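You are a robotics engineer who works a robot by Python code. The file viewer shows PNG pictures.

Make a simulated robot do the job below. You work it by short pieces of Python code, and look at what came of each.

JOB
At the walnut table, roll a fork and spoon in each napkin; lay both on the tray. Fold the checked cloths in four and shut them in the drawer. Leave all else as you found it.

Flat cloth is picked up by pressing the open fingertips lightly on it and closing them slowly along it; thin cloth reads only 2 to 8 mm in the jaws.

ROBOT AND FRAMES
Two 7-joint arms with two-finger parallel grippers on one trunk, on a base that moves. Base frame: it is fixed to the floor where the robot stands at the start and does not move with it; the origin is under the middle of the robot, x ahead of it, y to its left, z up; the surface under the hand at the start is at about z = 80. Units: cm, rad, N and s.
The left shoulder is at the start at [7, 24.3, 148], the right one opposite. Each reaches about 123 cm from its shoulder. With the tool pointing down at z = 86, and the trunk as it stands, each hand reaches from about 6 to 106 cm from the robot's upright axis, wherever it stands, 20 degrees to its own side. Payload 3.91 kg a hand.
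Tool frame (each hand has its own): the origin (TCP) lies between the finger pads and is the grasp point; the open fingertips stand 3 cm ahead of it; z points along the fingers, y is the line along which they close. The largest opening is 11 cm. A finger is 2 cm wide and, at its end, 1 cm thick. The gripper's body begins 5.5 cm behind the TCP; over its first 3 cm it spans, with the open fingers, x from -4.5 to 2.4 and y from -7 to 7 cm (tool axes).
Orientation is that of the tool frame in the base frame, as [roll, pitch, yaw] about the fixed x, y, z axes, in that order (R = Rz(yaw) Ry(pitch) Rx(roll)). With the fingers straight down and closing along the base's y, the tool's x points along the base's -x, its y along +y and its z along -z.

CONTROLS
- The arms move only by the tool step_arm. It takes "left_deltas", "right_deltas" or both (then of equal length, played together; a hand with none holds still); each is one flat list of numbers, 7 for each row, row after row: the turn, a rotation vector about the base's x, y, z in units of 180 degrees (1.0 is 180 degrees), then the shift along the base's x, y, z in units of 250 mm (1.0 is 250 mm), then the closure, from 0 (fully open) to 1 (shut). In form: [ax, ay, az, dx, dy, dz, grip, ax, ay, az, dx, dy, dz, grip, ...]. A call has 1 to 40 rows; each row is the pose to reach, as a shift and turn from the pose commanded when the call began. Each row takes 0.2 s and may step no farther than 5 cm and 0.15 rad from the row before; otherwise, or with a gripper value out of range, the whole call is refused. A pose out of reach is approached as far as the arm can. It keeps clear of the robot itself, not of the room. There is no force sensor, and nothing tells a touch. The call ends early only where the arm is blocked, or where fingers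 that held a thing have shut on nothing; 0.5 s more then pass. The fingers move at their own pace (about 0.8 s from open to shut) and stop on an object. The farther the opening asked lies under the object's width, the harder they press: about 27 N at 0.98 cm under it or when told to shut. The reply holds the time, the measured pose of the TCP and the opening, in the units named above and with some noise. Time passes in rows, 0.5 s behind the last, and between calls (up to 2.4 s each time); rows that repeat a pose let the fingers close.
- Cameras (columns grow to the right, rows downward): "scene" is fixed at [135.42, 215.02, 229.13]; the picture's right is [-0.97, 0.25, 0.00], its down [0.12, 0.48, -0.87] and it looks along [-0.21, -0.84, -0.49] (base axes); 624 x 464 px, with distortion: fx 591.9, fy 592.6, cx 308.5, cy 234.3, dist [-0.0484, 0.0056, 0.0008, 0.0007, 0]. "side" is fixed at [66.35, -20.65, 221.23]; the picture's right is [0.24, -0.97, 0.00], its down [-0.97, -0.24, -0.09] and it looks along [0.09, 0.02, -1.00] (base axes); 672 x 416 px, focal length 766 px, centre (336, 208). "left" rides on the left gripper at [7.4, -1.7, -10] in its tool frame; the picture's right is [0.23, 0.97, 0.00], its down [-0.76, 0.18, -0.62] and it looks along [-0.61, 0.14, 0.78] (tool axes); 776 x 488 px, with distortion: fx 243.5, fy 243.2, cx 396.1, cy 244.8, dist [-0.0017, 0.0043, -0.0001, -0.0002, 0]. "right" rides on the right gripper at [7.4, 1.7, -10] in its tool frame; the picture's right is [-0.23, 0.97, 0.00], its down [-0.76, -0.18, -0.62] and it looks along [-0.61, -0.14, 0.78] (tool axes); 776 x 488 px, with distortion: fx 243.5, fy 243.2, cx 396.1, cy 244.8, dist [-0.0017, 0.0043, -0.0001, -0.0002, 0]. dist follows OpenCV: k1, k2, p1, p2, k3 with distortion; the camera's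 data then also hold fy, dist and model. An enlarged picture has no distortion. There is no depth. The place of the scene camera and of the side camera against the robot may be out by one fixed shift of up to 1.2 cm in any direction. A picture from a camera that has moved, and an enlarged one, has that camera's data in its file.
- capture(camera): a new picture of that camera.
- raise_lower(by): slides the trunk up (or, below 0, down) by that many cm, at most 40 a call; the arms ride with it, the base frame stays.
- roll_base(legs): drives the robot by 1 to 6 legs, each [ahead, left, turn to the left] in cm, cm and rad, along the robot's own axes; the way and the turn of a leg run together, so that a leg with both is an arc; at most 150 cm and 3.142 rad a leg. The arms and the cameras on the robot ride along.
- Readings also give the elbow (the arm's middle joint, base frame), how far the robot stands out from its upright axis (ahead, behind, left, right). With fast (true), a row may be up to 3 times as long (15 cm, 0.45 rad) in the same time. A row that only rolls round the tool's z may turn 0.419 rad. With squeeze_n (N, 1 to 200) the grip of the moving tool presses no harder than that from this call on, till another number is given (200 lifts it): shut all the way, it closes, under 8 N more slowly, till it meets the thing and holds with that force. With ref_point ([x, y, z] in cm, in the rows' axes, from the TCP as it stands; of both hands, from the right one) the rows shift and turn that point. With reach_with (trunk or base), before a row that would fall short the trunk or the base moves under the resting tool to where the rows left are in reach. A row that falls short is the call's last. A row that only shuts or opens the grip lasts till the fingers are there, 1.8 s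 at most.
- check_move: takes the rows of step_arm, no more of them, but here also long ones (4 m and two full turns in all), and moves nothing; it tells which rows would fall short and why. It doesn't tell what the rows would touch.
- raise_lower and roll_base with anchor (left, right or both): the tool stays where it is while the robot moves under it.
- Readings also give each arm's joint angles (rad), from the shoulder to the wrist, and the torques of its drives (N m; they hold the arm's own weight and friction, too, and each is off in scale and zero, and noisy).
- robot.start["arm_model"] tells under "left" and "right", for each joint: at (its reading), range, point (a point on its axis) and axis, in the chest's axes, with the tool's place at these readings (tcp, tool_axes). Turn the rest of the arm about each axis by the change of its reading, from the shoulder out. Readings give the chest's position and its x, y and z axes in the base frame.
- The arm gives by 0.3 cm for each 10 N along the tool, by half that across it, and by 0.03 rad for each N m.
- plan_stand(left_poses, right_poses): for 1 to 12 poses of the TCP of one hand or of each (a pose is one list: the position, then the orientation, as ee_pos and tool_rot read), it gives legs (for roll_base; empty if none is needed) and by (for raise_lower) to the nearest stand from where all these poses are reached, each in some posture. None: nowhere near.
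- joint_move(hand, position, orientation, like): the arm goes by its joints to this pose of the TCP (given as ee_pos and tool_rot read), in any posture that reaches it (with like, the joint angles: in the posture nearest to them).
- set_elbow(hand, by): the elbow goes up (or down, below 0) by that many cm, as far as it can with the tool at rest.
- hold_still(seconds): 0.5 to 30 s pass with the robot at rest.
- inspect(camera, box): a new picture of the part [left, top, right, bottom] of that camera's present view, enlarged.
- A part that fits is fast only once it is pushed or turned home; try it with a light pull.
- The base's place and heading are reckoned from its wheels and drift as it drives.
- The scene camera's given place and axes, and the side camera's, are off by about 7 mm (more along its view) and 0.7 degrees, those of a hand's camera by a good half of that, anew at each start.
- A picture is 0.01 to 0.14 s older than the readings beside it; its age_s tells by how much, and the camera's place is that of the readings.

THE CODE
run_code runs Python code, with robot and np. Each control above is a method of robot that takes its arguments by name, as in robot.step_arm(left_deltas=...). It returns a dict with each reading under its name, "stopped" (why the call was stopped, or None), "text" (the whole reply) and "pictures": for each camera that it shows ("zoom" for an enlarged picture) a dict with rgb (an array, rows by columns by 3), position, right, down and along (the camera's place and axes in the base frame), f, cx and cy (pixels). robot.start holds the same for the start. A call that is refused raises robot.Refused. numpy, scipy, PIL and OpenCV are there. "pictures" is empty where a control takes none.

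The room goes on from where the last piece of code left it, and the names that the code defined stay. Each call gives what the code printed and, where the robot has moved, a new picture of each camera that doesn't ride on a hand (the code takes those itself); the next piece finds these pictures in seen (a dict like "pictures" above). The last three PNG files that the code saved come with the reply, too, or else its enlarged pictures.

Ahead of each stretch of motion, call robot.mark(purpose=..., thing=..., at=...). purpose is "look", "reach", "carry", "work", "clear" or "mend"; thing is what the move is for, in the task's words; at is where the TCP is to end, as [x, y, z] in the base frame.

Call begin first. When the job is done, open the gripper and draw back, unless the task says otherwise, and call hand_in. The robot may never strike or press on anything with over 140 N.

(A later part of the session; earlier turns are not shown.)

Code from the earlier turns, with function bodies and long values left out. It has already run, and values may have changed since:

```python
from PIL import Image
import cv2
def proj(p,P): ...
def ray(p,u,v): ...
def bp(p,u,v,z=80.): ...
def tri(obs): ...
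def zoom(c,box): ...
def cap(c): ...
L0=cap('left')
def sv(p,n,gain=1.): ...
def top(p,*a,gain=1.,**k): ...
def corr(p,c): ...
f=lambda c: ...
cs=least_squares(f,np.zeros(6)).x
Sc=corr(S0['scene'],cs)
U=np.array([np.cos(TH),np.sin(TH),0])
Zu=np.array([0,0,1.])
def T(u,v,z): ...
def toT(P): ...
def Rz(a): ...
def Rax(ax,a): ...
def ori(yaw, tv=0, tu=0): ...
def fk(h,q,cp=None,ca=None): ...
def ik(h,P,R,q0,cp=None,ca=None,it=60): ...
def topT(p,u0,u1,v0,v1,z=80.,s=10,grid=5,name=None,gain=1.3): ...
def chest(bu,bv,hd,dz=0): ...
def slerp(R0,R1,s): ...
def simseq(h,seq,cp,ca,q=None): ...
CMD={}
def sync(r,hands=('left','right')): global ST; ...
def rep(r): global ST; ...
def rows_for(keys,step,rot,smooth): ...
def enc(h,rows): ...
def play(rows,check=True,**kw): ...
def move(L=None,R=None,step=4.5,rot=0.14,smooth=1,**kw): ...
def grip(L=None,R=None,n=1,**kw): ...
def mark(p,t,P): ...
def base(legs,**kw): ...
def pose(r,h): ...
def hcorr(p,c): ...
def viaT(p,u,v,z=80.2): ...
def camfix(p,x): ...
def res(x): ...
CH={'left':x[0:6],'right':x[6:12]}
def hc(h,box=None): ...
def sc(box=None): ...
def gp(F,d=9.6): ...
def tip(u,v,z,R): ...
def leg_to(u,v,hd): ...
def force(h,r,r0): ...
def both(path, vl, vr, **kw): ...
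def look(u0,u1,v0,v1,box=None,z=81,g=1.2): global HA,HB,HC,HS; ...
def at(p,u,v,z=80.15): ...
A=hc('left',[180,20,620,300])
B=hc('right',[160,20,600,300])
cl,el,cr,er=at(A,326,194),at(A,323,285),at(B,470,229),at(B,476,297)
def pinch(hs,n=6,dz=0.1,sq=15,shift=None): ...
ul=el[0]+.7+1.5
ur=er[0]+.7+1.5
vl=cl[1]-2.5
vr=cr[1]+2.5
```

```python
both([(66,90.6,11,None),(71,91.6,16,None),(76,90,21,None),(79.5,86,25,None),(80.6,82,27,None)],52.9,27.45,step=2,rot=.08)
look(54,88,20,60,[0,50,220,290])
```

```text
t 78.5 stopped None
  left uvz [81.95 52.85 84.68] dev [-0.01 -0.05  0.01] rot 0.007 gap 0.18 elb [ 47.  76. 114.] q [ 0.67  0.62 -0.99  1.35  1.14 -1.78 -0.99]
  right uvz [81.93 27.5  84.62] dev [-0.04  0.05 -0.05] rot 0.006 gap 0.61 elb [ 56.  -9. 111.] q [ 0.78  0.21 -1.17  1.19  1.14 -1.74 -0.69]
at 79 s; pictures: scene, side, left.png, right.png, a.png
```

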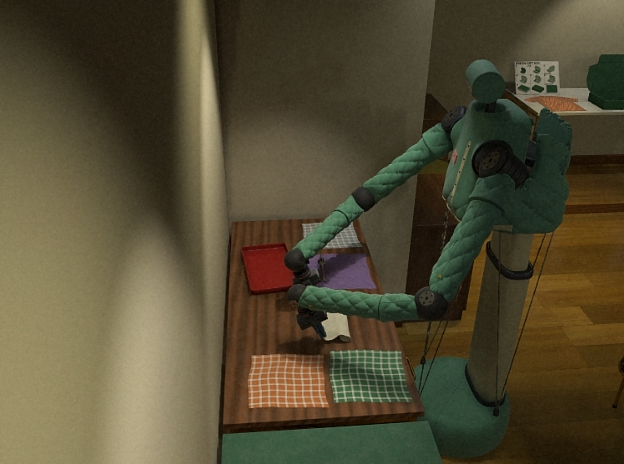

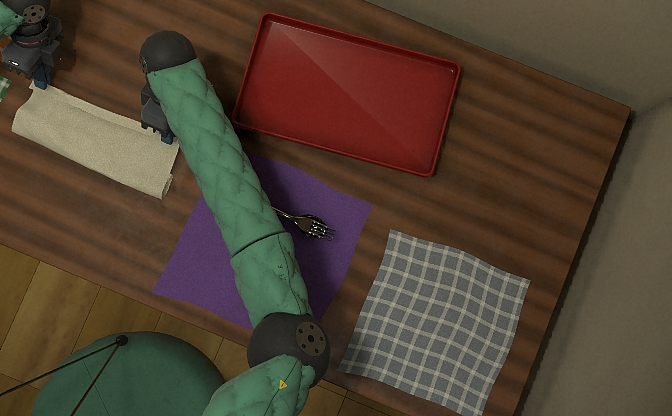

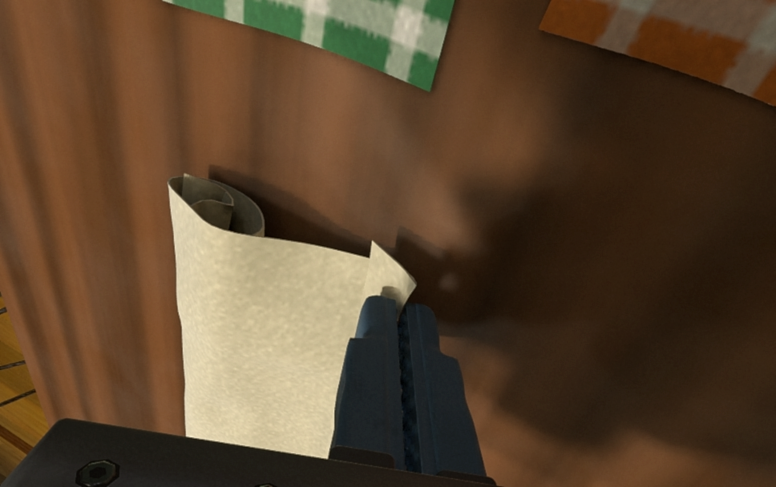

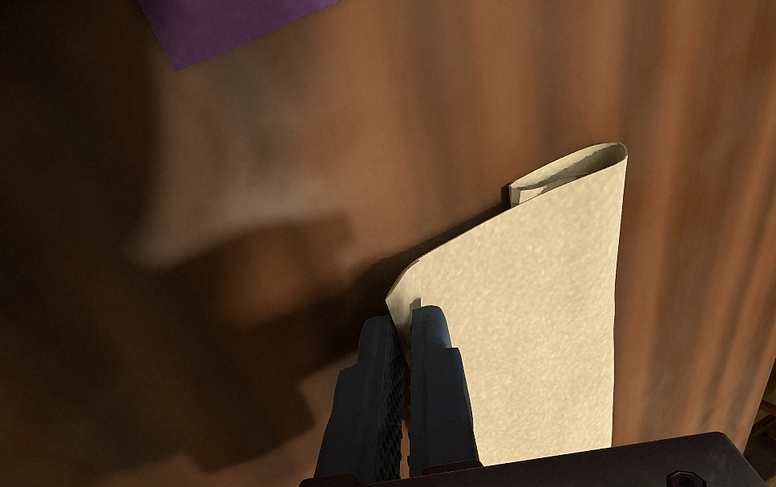

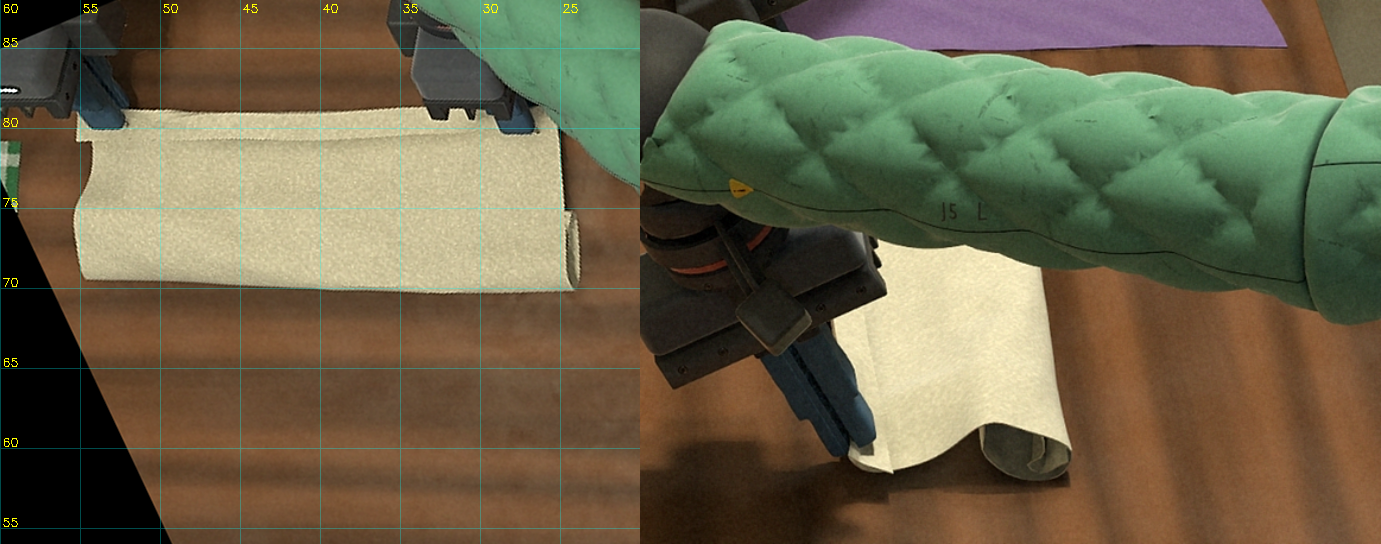

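```python
both([(81.4,81.35,25,None)],52.9,27.45,step=.6,rot=.08)
mark('clear','cream napkin',T(83,27.5,88))
grip(2.0,2.0)
zt=sc([220,0,480,190])
topT(zt,84,118,-26,22,z=82.3,s=18,name='a.png',gain=1.5)
topT(hcorr(L0,CH['left']),84,118,-26,22,z=82.3,s=18,name='b.png',gain=1.3)
topT(hcorr(L0,CH['left']),84,118,-26,22,z=80.3,s=18,name='c.png',gain=1.3)
```

```text
t 79.3 stopped None
  left uvz [82.68 52.91 84.09] dev [0.01 0.01 0.02] rot 0.006 gap 0.18 elb [ 47.  76. 114.] q [ 0.68  0.61 -0.99  1.33  1.13 -1.75 -1.01]
  right uvz [82.65 27.53 84.06] dev [-0.02  0.08 -0.01] rot 0.006 gap 0.61 elb [ 56.  -8. 111.] q [ 0.79  0.2  -1.17  1.18  1.12 -1.71 -0.7 ]
t 80.3 stopped None
  left uvz [82.65 52.89 84.12] dev [-0.02 -0.01  0.05] rot 0.005 gap 1.98 elb [ 47.  76. 114.] q [ 0.68  0.61 -0.99  1.33  1.12 -1.75 -1.  ]
  right uvz [82.63 27.48 84.04] dev [-0.04  0.03 -0.03] rot 0.006 gap 2.02 elb [ 56.  -9. 111.] q [ 0.78  0.21 -1.17  1.18  1.12 -1.71 -0.7 ]
at 80 s; pictures: scene, side, a.png, b.png, c.png
```

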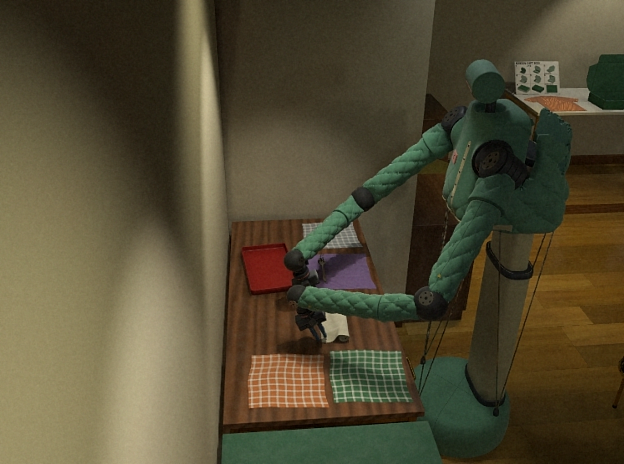

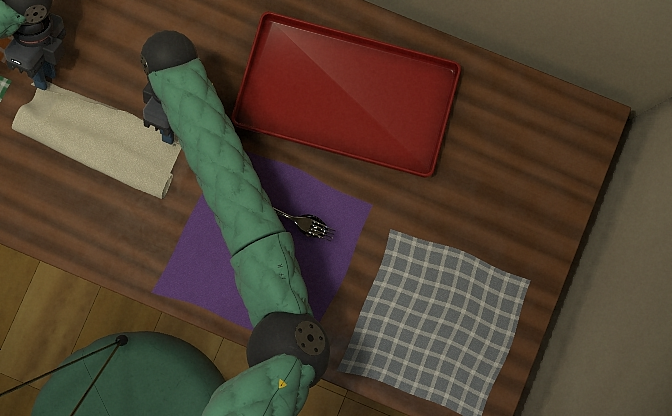

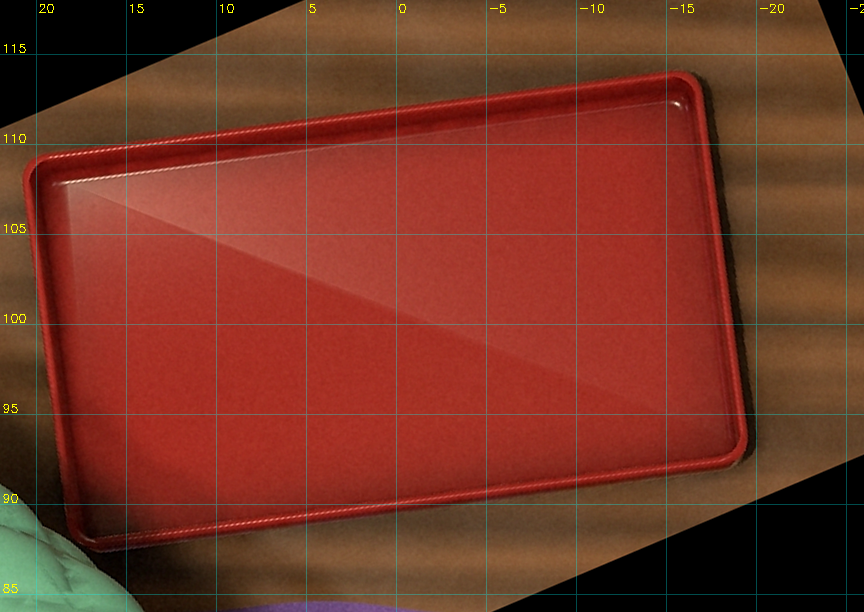

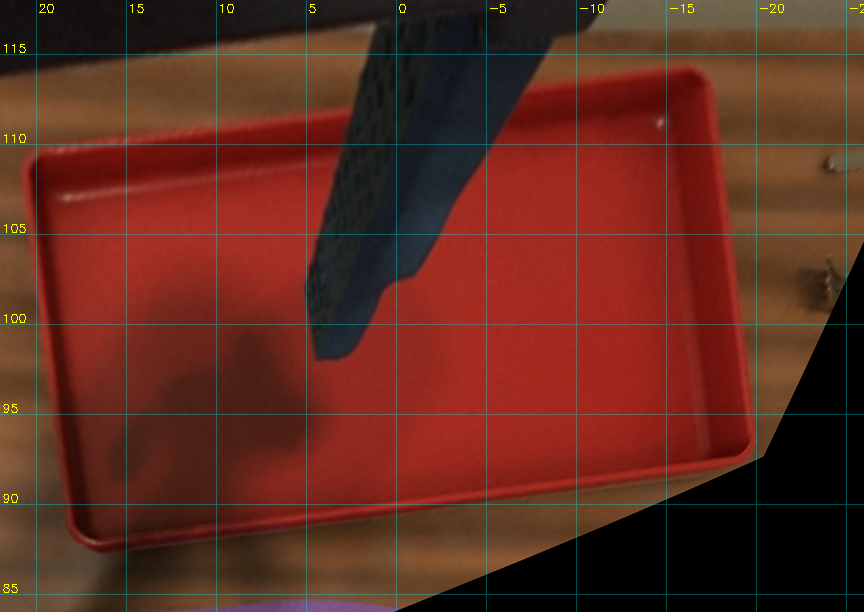

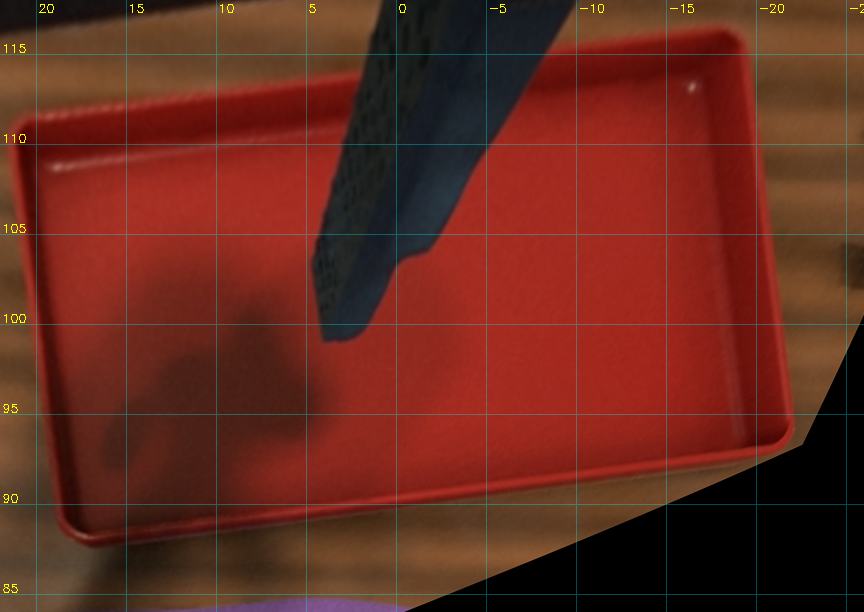

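```python
mark('reach','cream roll',T(72.8,40.5,83.4))
move(L=[(tip(83,53,85,ori(-90,22)),ori(-90,22),None),(T(80,60,96),ori(-90,0),3.0)],R=[(tip(83,27.5,85,ori(90,22)),ori(90,22),None),(T(73,40.3,90),ori(90,0),7.0)],step=[2.2,3.5],rot=.12)
look(60,92,20,60,[0,50,220,290])
```

```text
t 82.8 stopped None
  left uvz [79.95 60.03 96.06] dev [-0.05  0.03  0.06] rot 0.003 gap 3.08 elb [ 38.  88. 120.] q [ 0.58  0.91 -0.87  1.78  1.   -1.53 -0.89]
  right uvz [72.96 40.35 90.02] dev [-0.04  0.05  0.02] rot 0.004 gap 6.97 elb [ 54.  -7. 110.] q [ 0.75  0.18 -1.3   1.57  0.76 -1.62 -0.3 ]
at 83 s; pictures: scene, side, left.png, right.png, a.png
```

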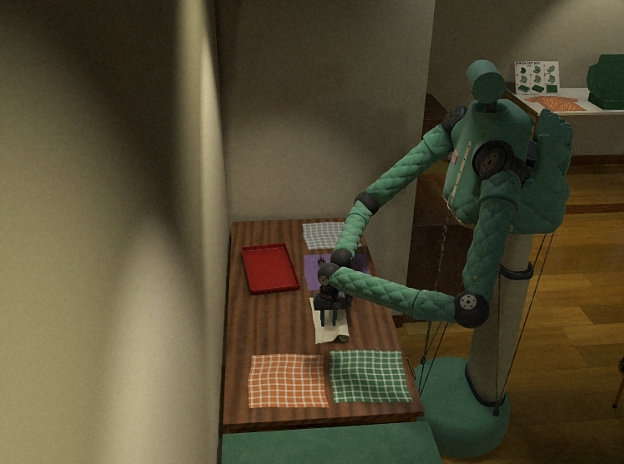

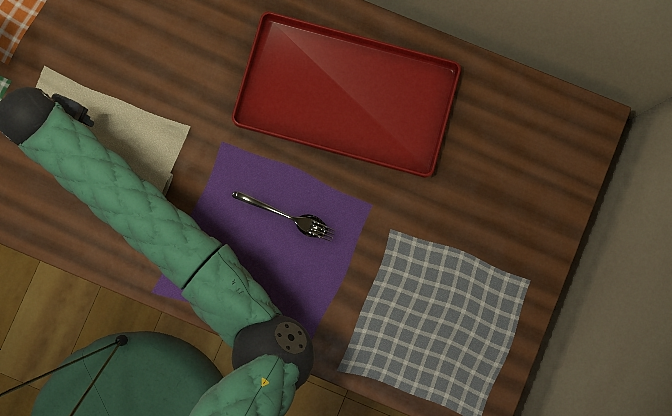

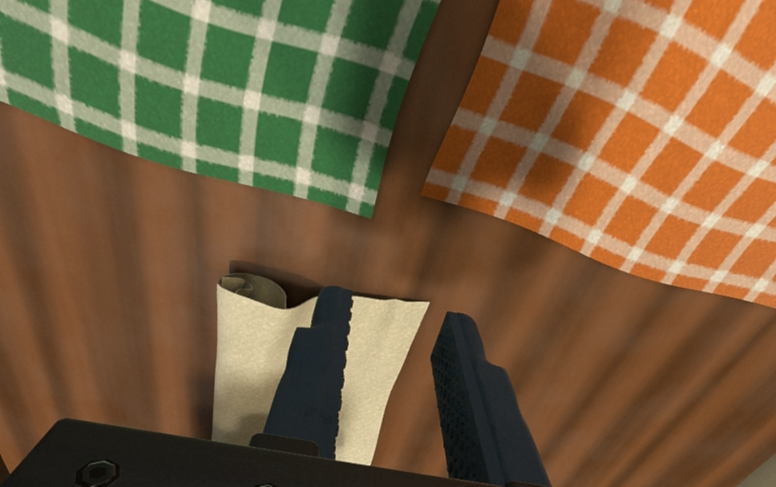

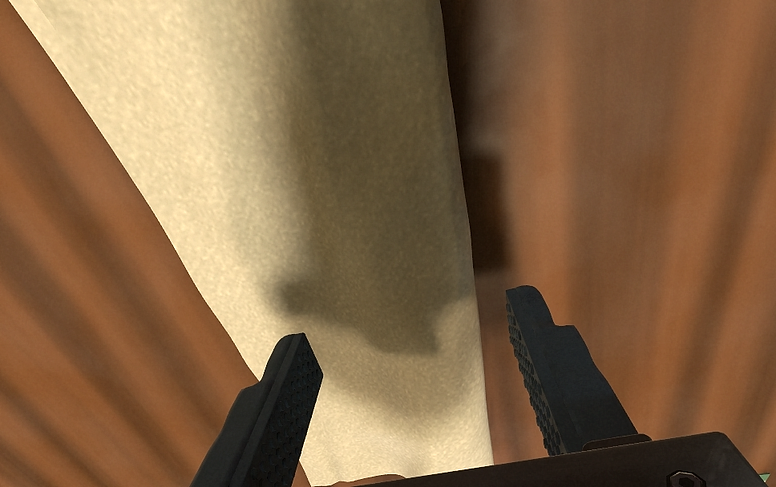

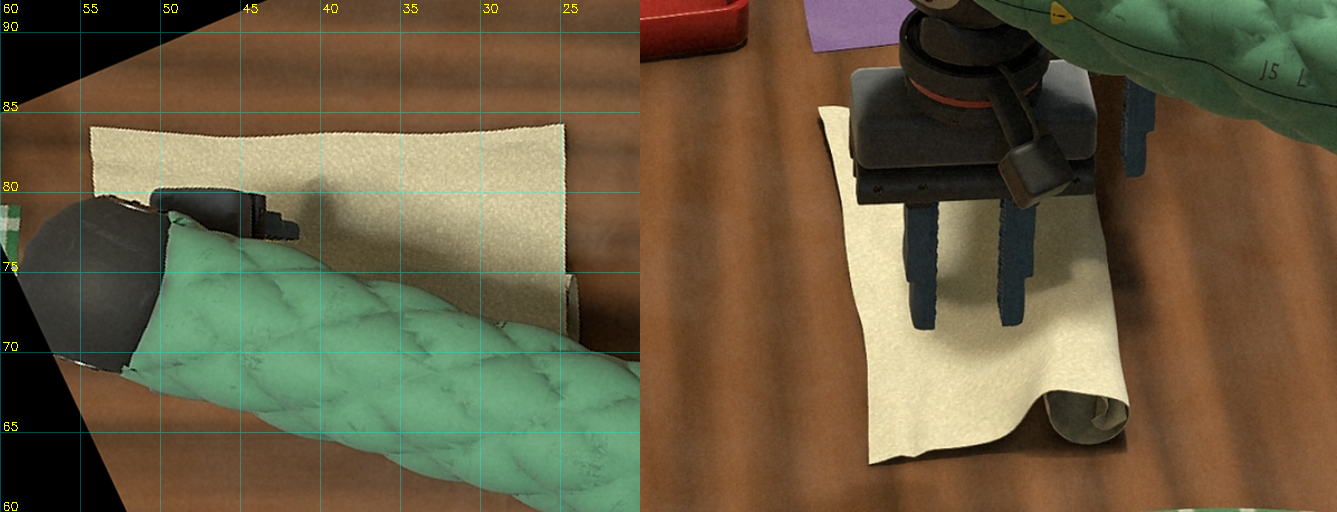

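```python
move(R=[(T(72.9,40.5,83.45),None,None)],step=1.7)
mark('work','cream roll: grip',T(72.9,40.5,83.45))
r=grip(R=0,squeeze_n=10)
look(60,92,20,60,[0,50,220,290])
```

```text
t 83.9 stopped None
  left uvz [79.98 59.99 96.04] dev [-0.02 -0.01  0.04] rot 0.003 gap 3.08 elb [ 38.  88. 120.] q [ 0.58  0.91 -0.87  1.78  1.   -1.53 -0.89]
  right uvz [72.86 40.47 83.42] dev [-0.04 -0.03 -0.03] rot 0.005 gap 6.97 elb [ 53.  -6. 108.] q [ 0.71  0.16 -1.33  1.47  0.72 -1.52 -0.34]
t 88.7 stopped None
  left uvz [79.98 59.99 96.04] dev [-0.02 -0.01  0.04] rot 0.003 gap 3.08 elb [ 38.  88. 120.] q [ 0.58  0.91 -0.87  1.78  1.   -1.53 -0.89]
  right uvz [72.84 40.51 83.44] dev [-0.06  0.01 -0.01] rot 0.007 gap 1.01 elb [ 53.  -6. 108.] q [ 0.71  0.16 -1.33  1.47  0.72 -1.53 -0.34]
at 89 s; pictures: scene, side, left.png, right.png, a.png
```

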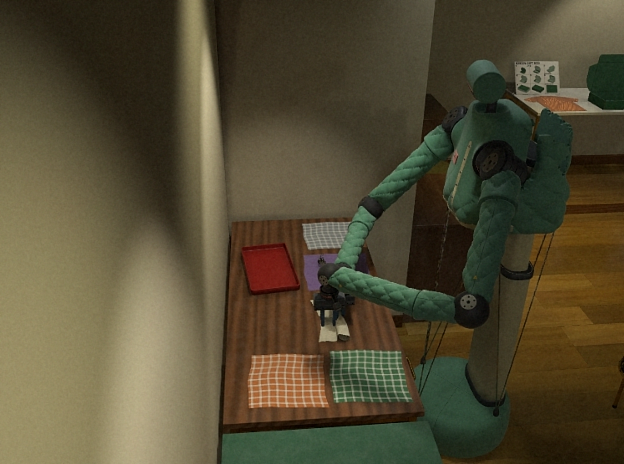

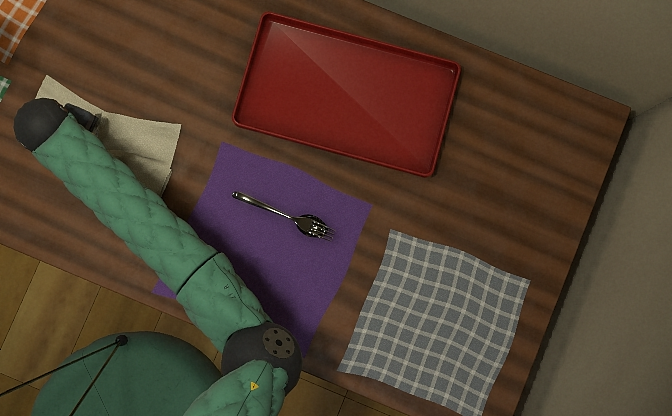

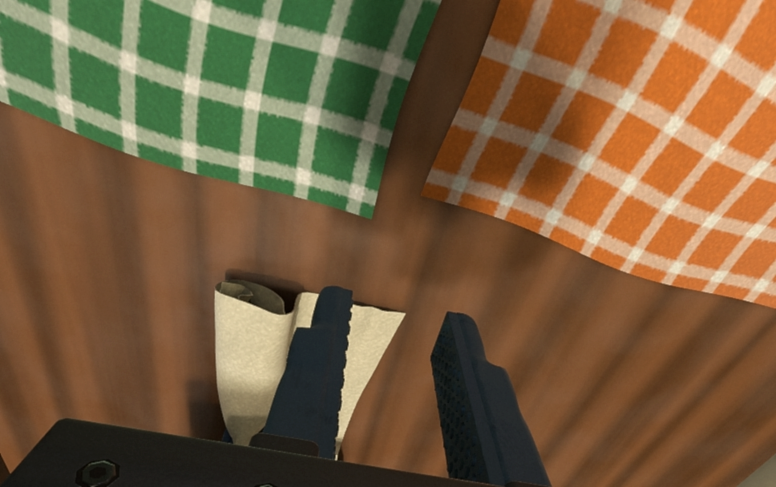

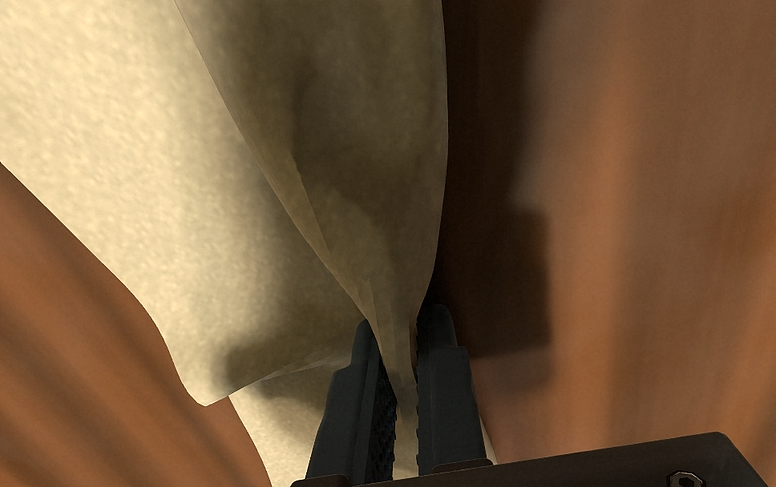

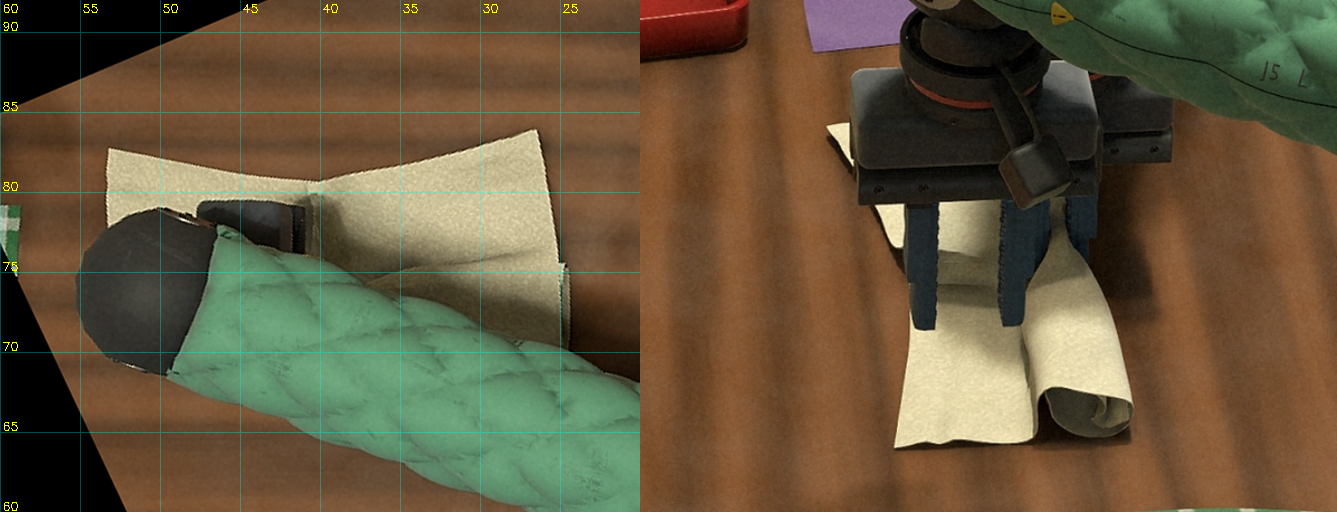

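```python
mark('carry','cream roll to the tray',tip(104.5,1,81.5,ori(97.7,-40)))
move(R=[(tip(73.5,40.3,85,ori(90,-5)),ori(90,-5),None),(tip(77,37,90,ori(90,-22)),ori(90,-22),None)],step=[1.5,2.2],rot=.08,squeeze_n=14)
look(60,92,16,56,[0,50,220,290],z=89)
```

```text
t 91.0 stopped None
  left uvz [79.98 60.01 96.04] dev [-0.02  0.01  0.04] rot 0.003 gap 3.08 elb [ 38.  88. 120.] q [ 0.58  0.91 -0.87  1.78  1.   -1.53 -0.89]
  right uvz [75.87 37.02 92.74] dev [-0.01  0.02 -0.04] rot 0.003 gap 0.74 elb [ 55. -12. 111.] q [ 0.79  0.27 -1.39  1.72  0.44 -1.54 -0.21]
at 94 s; pictures: scene, side, left.png, right.png, a.png
```

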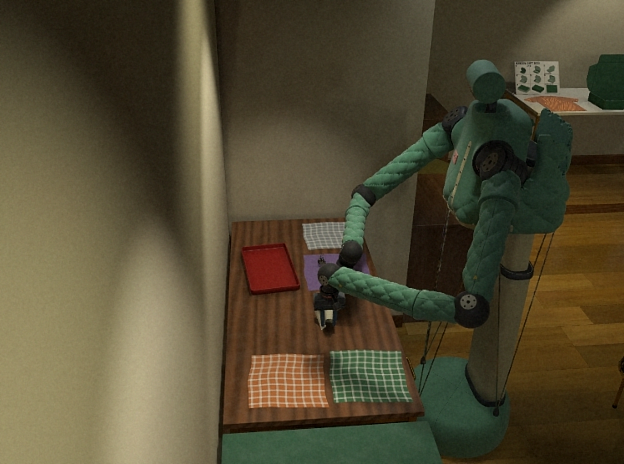

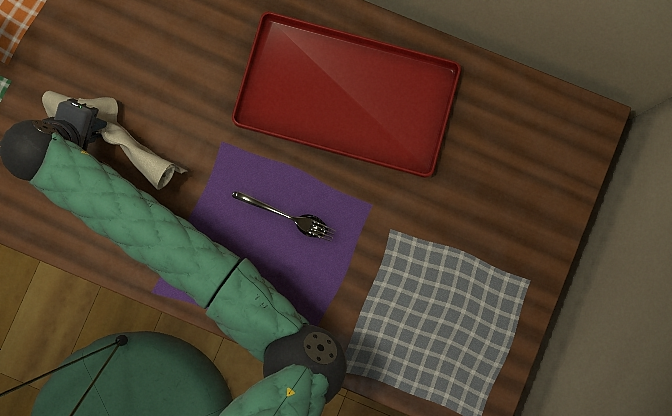

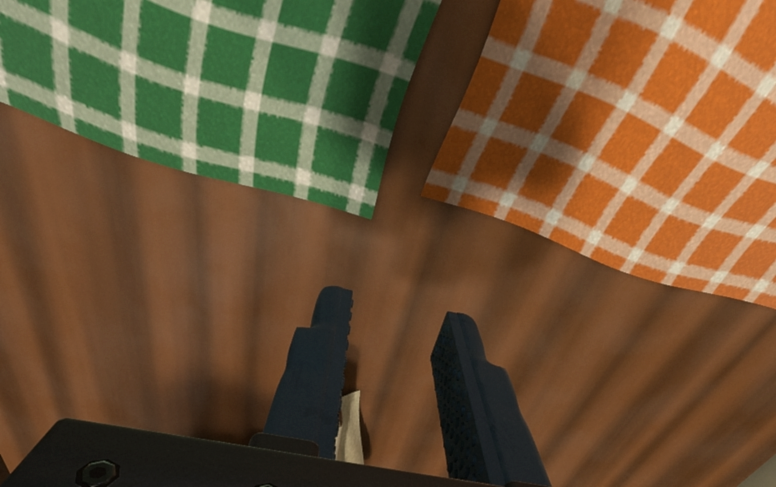

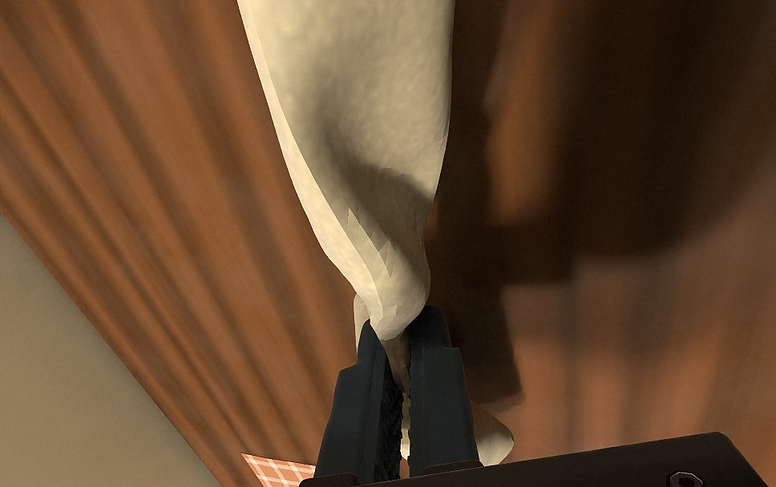

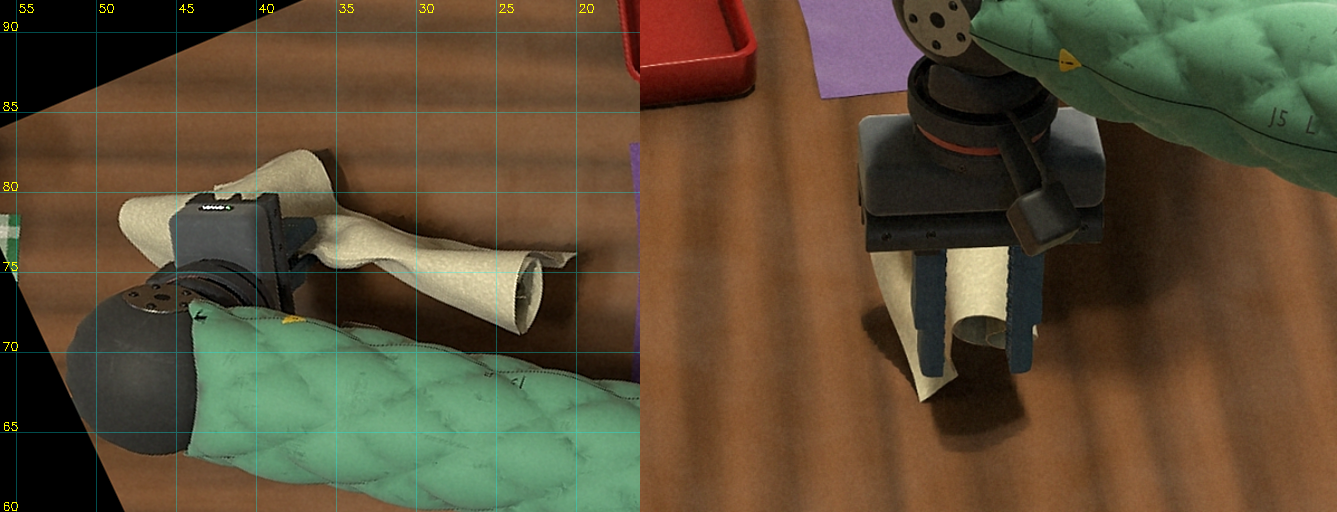

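```python
a=hc('right');sv(a,'right.png',1.2)
b=sc([25,70,205,210]);sv(b,'a.png',1.3)
c=corr(zoom('scene',[305,295,350,340]),cs);sv(c,'b.png',1.5)
```

```text
at 98 s; pictures: right.png, a.png, b.png
```

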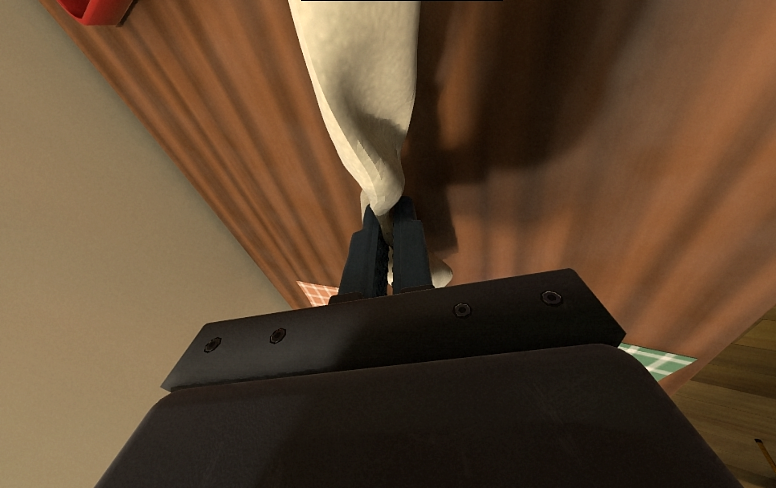

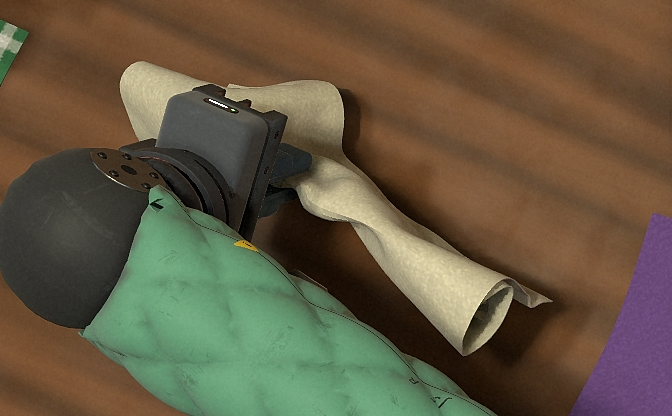

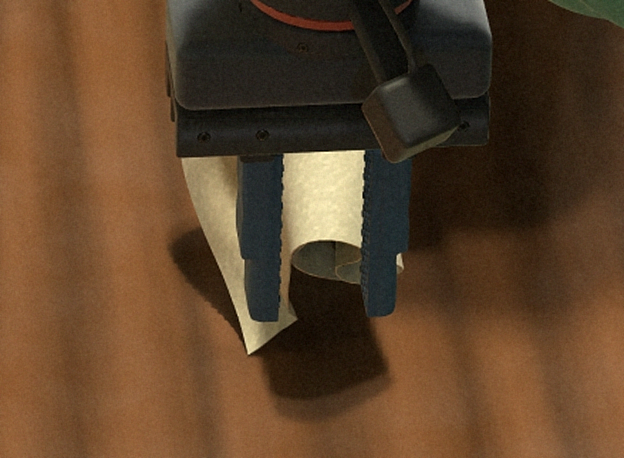

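```python
X,e=tri([(c,292,255),(b,124,72)]);print(toT(X),e)
for z in(84,86,88,90): print(z,at(c,335,257,z),at(c,248,354,z-4),at(b,490,315,z))
```

```text
[79.17911839 49.33130821 87.02307634] [array([12.3,  0.8]), array([ 4.3, -6.8])]
84 [77.49 45.63 84.  ] [80.94 46.32 80.  ] [74.   24.18 84.  ]
86 [77.84 48.21 86.  ] [81.24 48.83 82.  ] [73.93 23.67 86.  ]
88 [78.19 50.79 88.  ] [81.53 51.33 84.  ] [73.86 23.15 88.  ]
90 [78.54 53.37 90.  ] [81.83 53.83 86.  ] [73.79 22.64 90.  ]
at 98 s; pictures: none, as the robot has not moved
```

```python
TY=7.7
def orT(tv,tu=0,yaw=90): return Rz(np.radians(TY))@ori(yaw,tv,tu)
def trp(a,b,z): # tray axes: a across (away from robot), b along (to the left)
    t=np.radians(TY); return (100.8+a*np.cos(t)-b*np.sin(t),0.6+a*np.sin(t)+b*np.cos(t),z)
Ra=orT(8,8)
move(R=[(tip(86,20,94,ori(93,-8,6)),ori(93,-8,6),None),(tip(*trp(-5,1,92),Ra),Ra,None)],L=[(T(79,48,97),None,None),(T(78,34,95),None,None)],step=3,rot=.08)
look(84,118,-22,24,[200,0,480,200],z=90)
```

```text
t 101.8 stopped None
  left uvz [77.95 34.   95.01] dev [-0.05  0.    0.01] rot 0.003 gap 3.08 elb [ 47.  74. 112.] q [ 0.65  0.57 -1.02  1.81  0.83 -1.68 -0.59]
  right uvz [96.18  0.51 94.85] dev [ 0.   -0.05 -0.09] rot 0.002 gap 0.59 elb [ 56. -28. 122.] q [ 0.94  0.58 -1.14  1.28  1.24 -1.52 -1.11]
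at 102 s; pictures: scene, side, left.png, right.png, a.png
```

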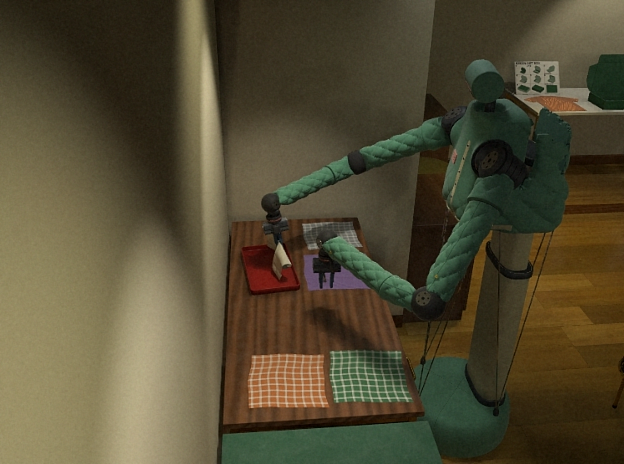

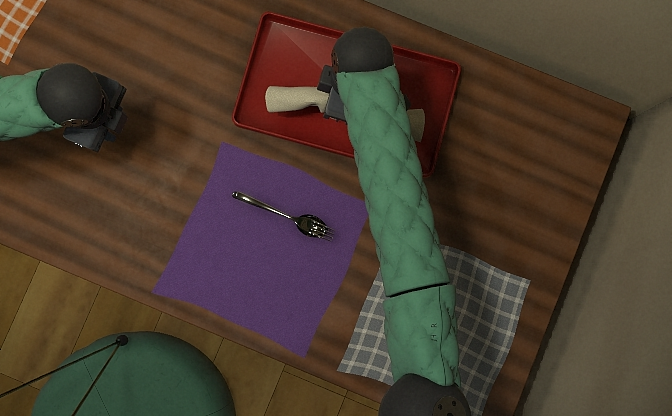

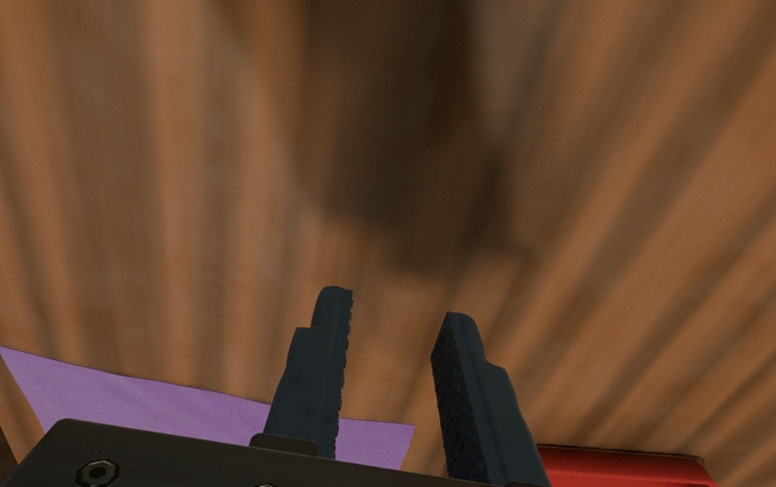

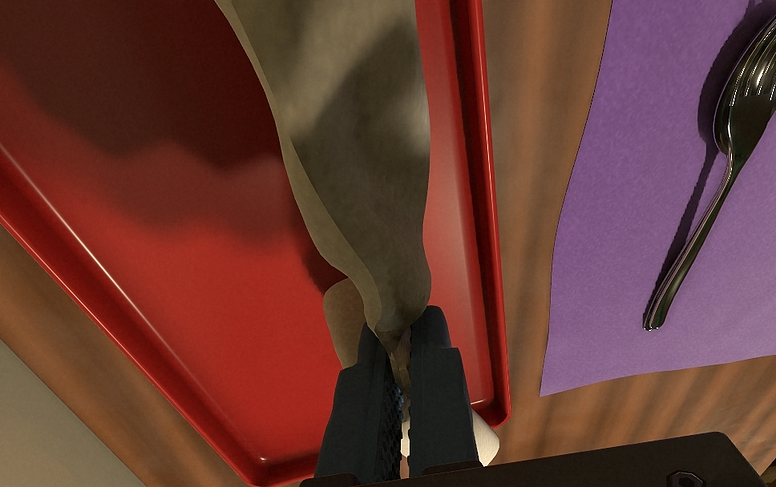

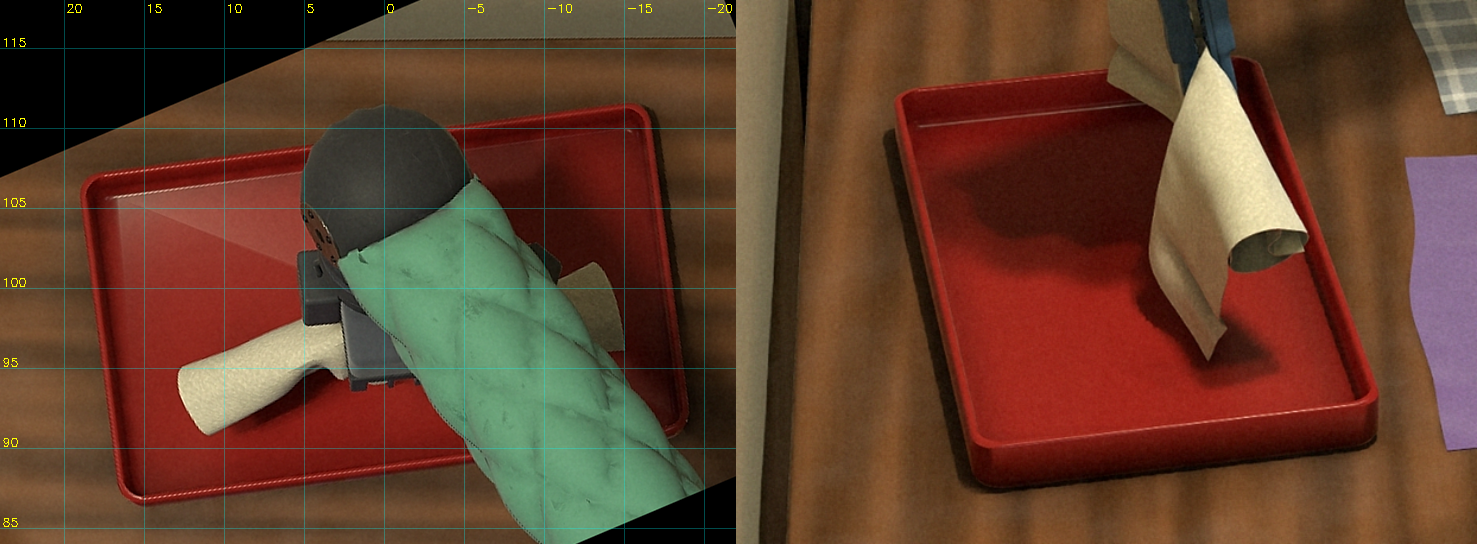

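```python
def kk(a,b,z,tv,tu,yaw=90,g=None):
    R=orT(tv,tu,yaw); return (tip(*trp(a,b,z),R),R,g)
move(R=[kk(-4.5,1,89.5,8,12,86),kk(-2,1,86.3,4,10,85),kk(2,1,83.8,-8,5,86),kk(5.2,1,82,-22,0,88)],step=1.3,rot=.07)
look(84,118,-22,24,[200,0,480,200],z=82)
```

```text
t 105.3 stopped None
  left uvz [77.96 34.05 94.99] dev [-0.04  0.05 -0.01] rot 0.003 gap 3.08 elb [ 47.  74. 112.] q [ 0.65  0.57 -1.02  1.81  0.83 -1.68 -0.59]
  right uvz [104.71   2.16  84.65] dev [ 0.01  0.02 -0.13] rot 0.001 gap 0.61 elb [ 55. -24. 117.] q [ 0.87  0.49 -1.2   1.14  0.8  -0.98 -0.97]
at 105 s; pictures: scene, side, left.png, right.png, a.png
```

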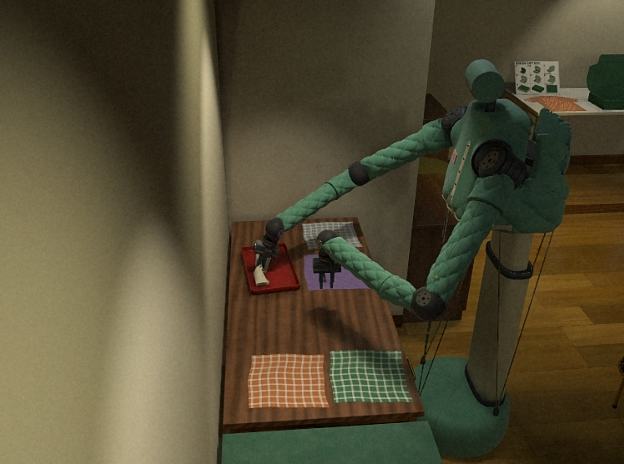

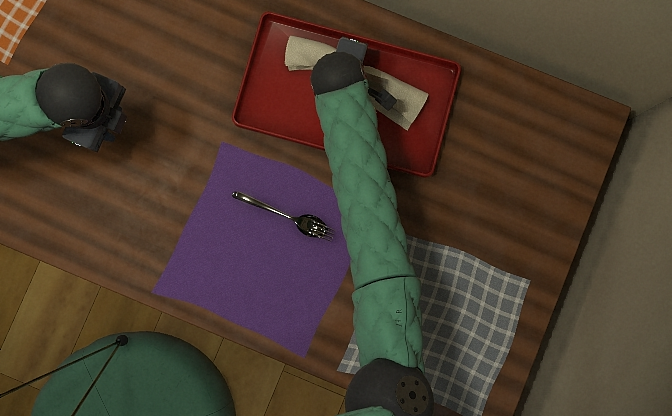

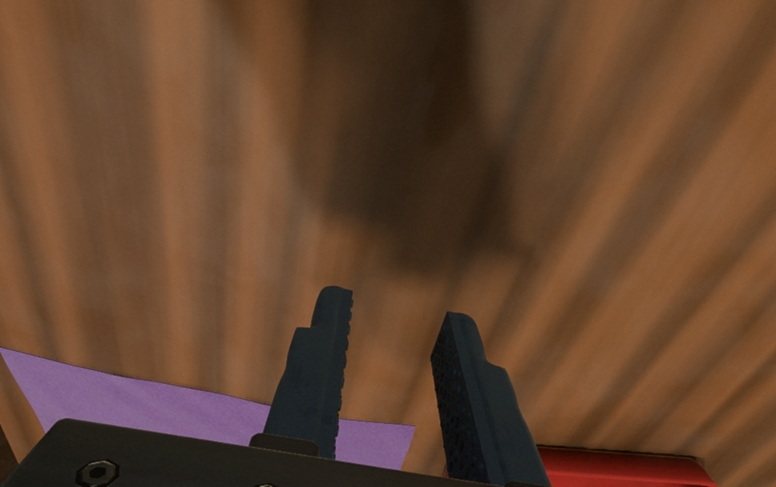

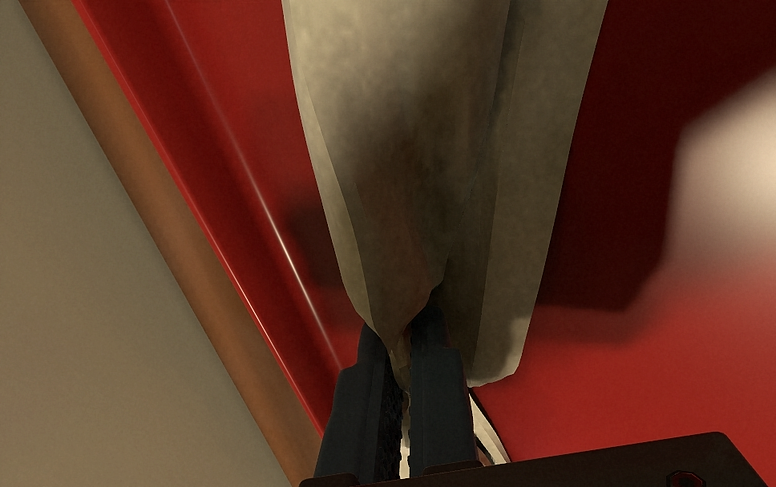

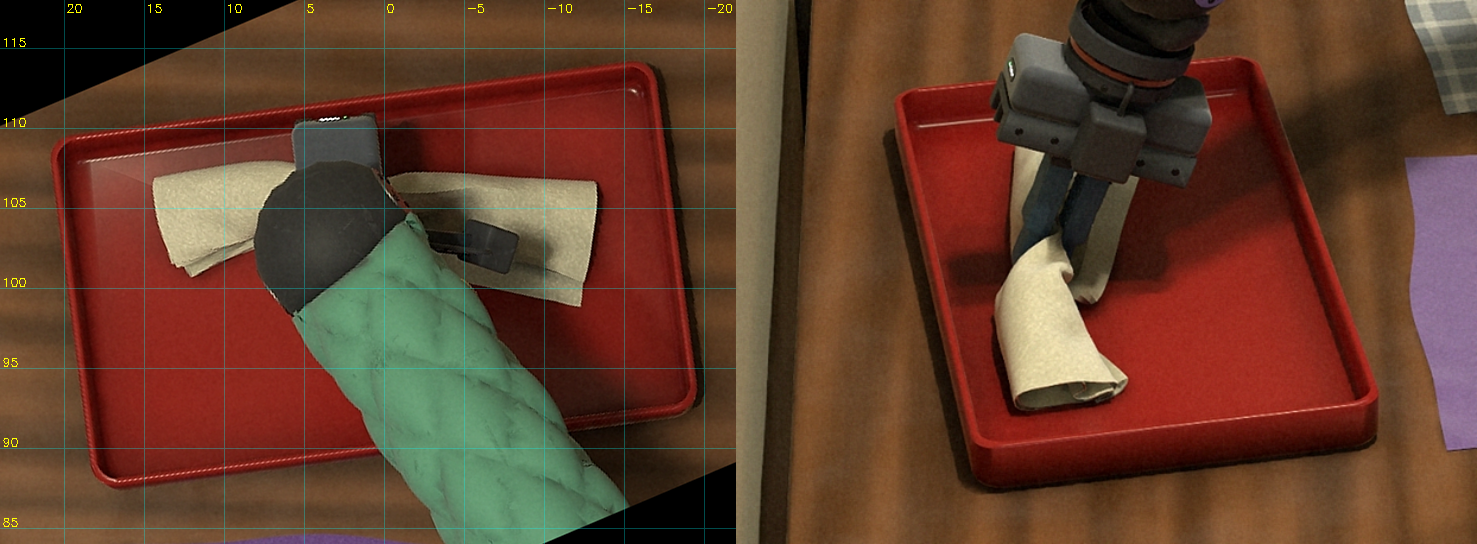

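```python
move(R=[kk(3.8,1,81.8,-32,0,89)],step=.6,rot=.06)
mark('clear','cream roll',T(100,2,90))
grip(R=3.0)
mark('reach','purple napkin, far edge',T(81.4,-9.3,83))
move(R=[kk(1.8,1,86.5,-28,0,89,3.4),(T(88,-6,91),ori(92,-8),3.0),(T(81.4,-9.2,86.5),ori(90),3.0)],L=[(T(78.5,31,94.5),None,None),(T(80.5,20,91),None,None),(T(81.4,15.6,86.5),ori(-90),3.0)],step=[2,3.5,2.5],rot=.1)
look(74,118,-22,24,[200,0,480,260],z=81.5)
```

```text
t 106.5 stopped None
  left uvz [77.94 34.02 95.02] dev [-0.06  0.02  0.02] rot 0.003 gap 3.08 elb [ 47.  74. 112.] q [ 0.65  0.57 -1.02  1.81  0.83 -1.68 -0.59]
  right uvz [102.84   1.88  84.28] dev [-0.01 -0.   -0.06] rot 0.004 gap 0.61 elb [ 52. -26. 116.] q [ 0.8   0.55 -1.2   1.26  0.61 -0.85 -0.85]
t 107.5 stopped None
  left uvz [77.92 34.05 95.  ] dev [-0.08  0.05  0.  ] rot 0.003 gap 3.08 elb [ 47.  74. 112.] q [ 0.65  0.57 -1.02  1.81  0.83 -1.68 -0.59]
  right uvz [102.9    1.85  84.53] dev [ 0.04 -0.04  0.19] rot 0.004 gap 2.95 elb [ 52. -26. 116.] q [ 0.8   0.55 -1.19  1.26  0.62 -0.85 -0.85]
t 110.6 stopped None
  left uvz [81.36 15.57 86.48] dev [-0.04 -0.03 -0.02] rot 0.003 gap 3.08 elb [ 52.  57. 108.] q [ 0.69  0.24 -1.13  1.46  0.7  -1.59 -0.56]
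  right uvz [81.39 -9.22 86.49] dev [-0.01 -0.02 -0.01] rot 0.002 gap 3.11 elb [ 43. -39. 120.] q [ 0.73  0.85 -1.2   1.64  1.01 -1.32 -0.81]
at 111 s; pictures: scene, side, left.png, right.png, a.png
```

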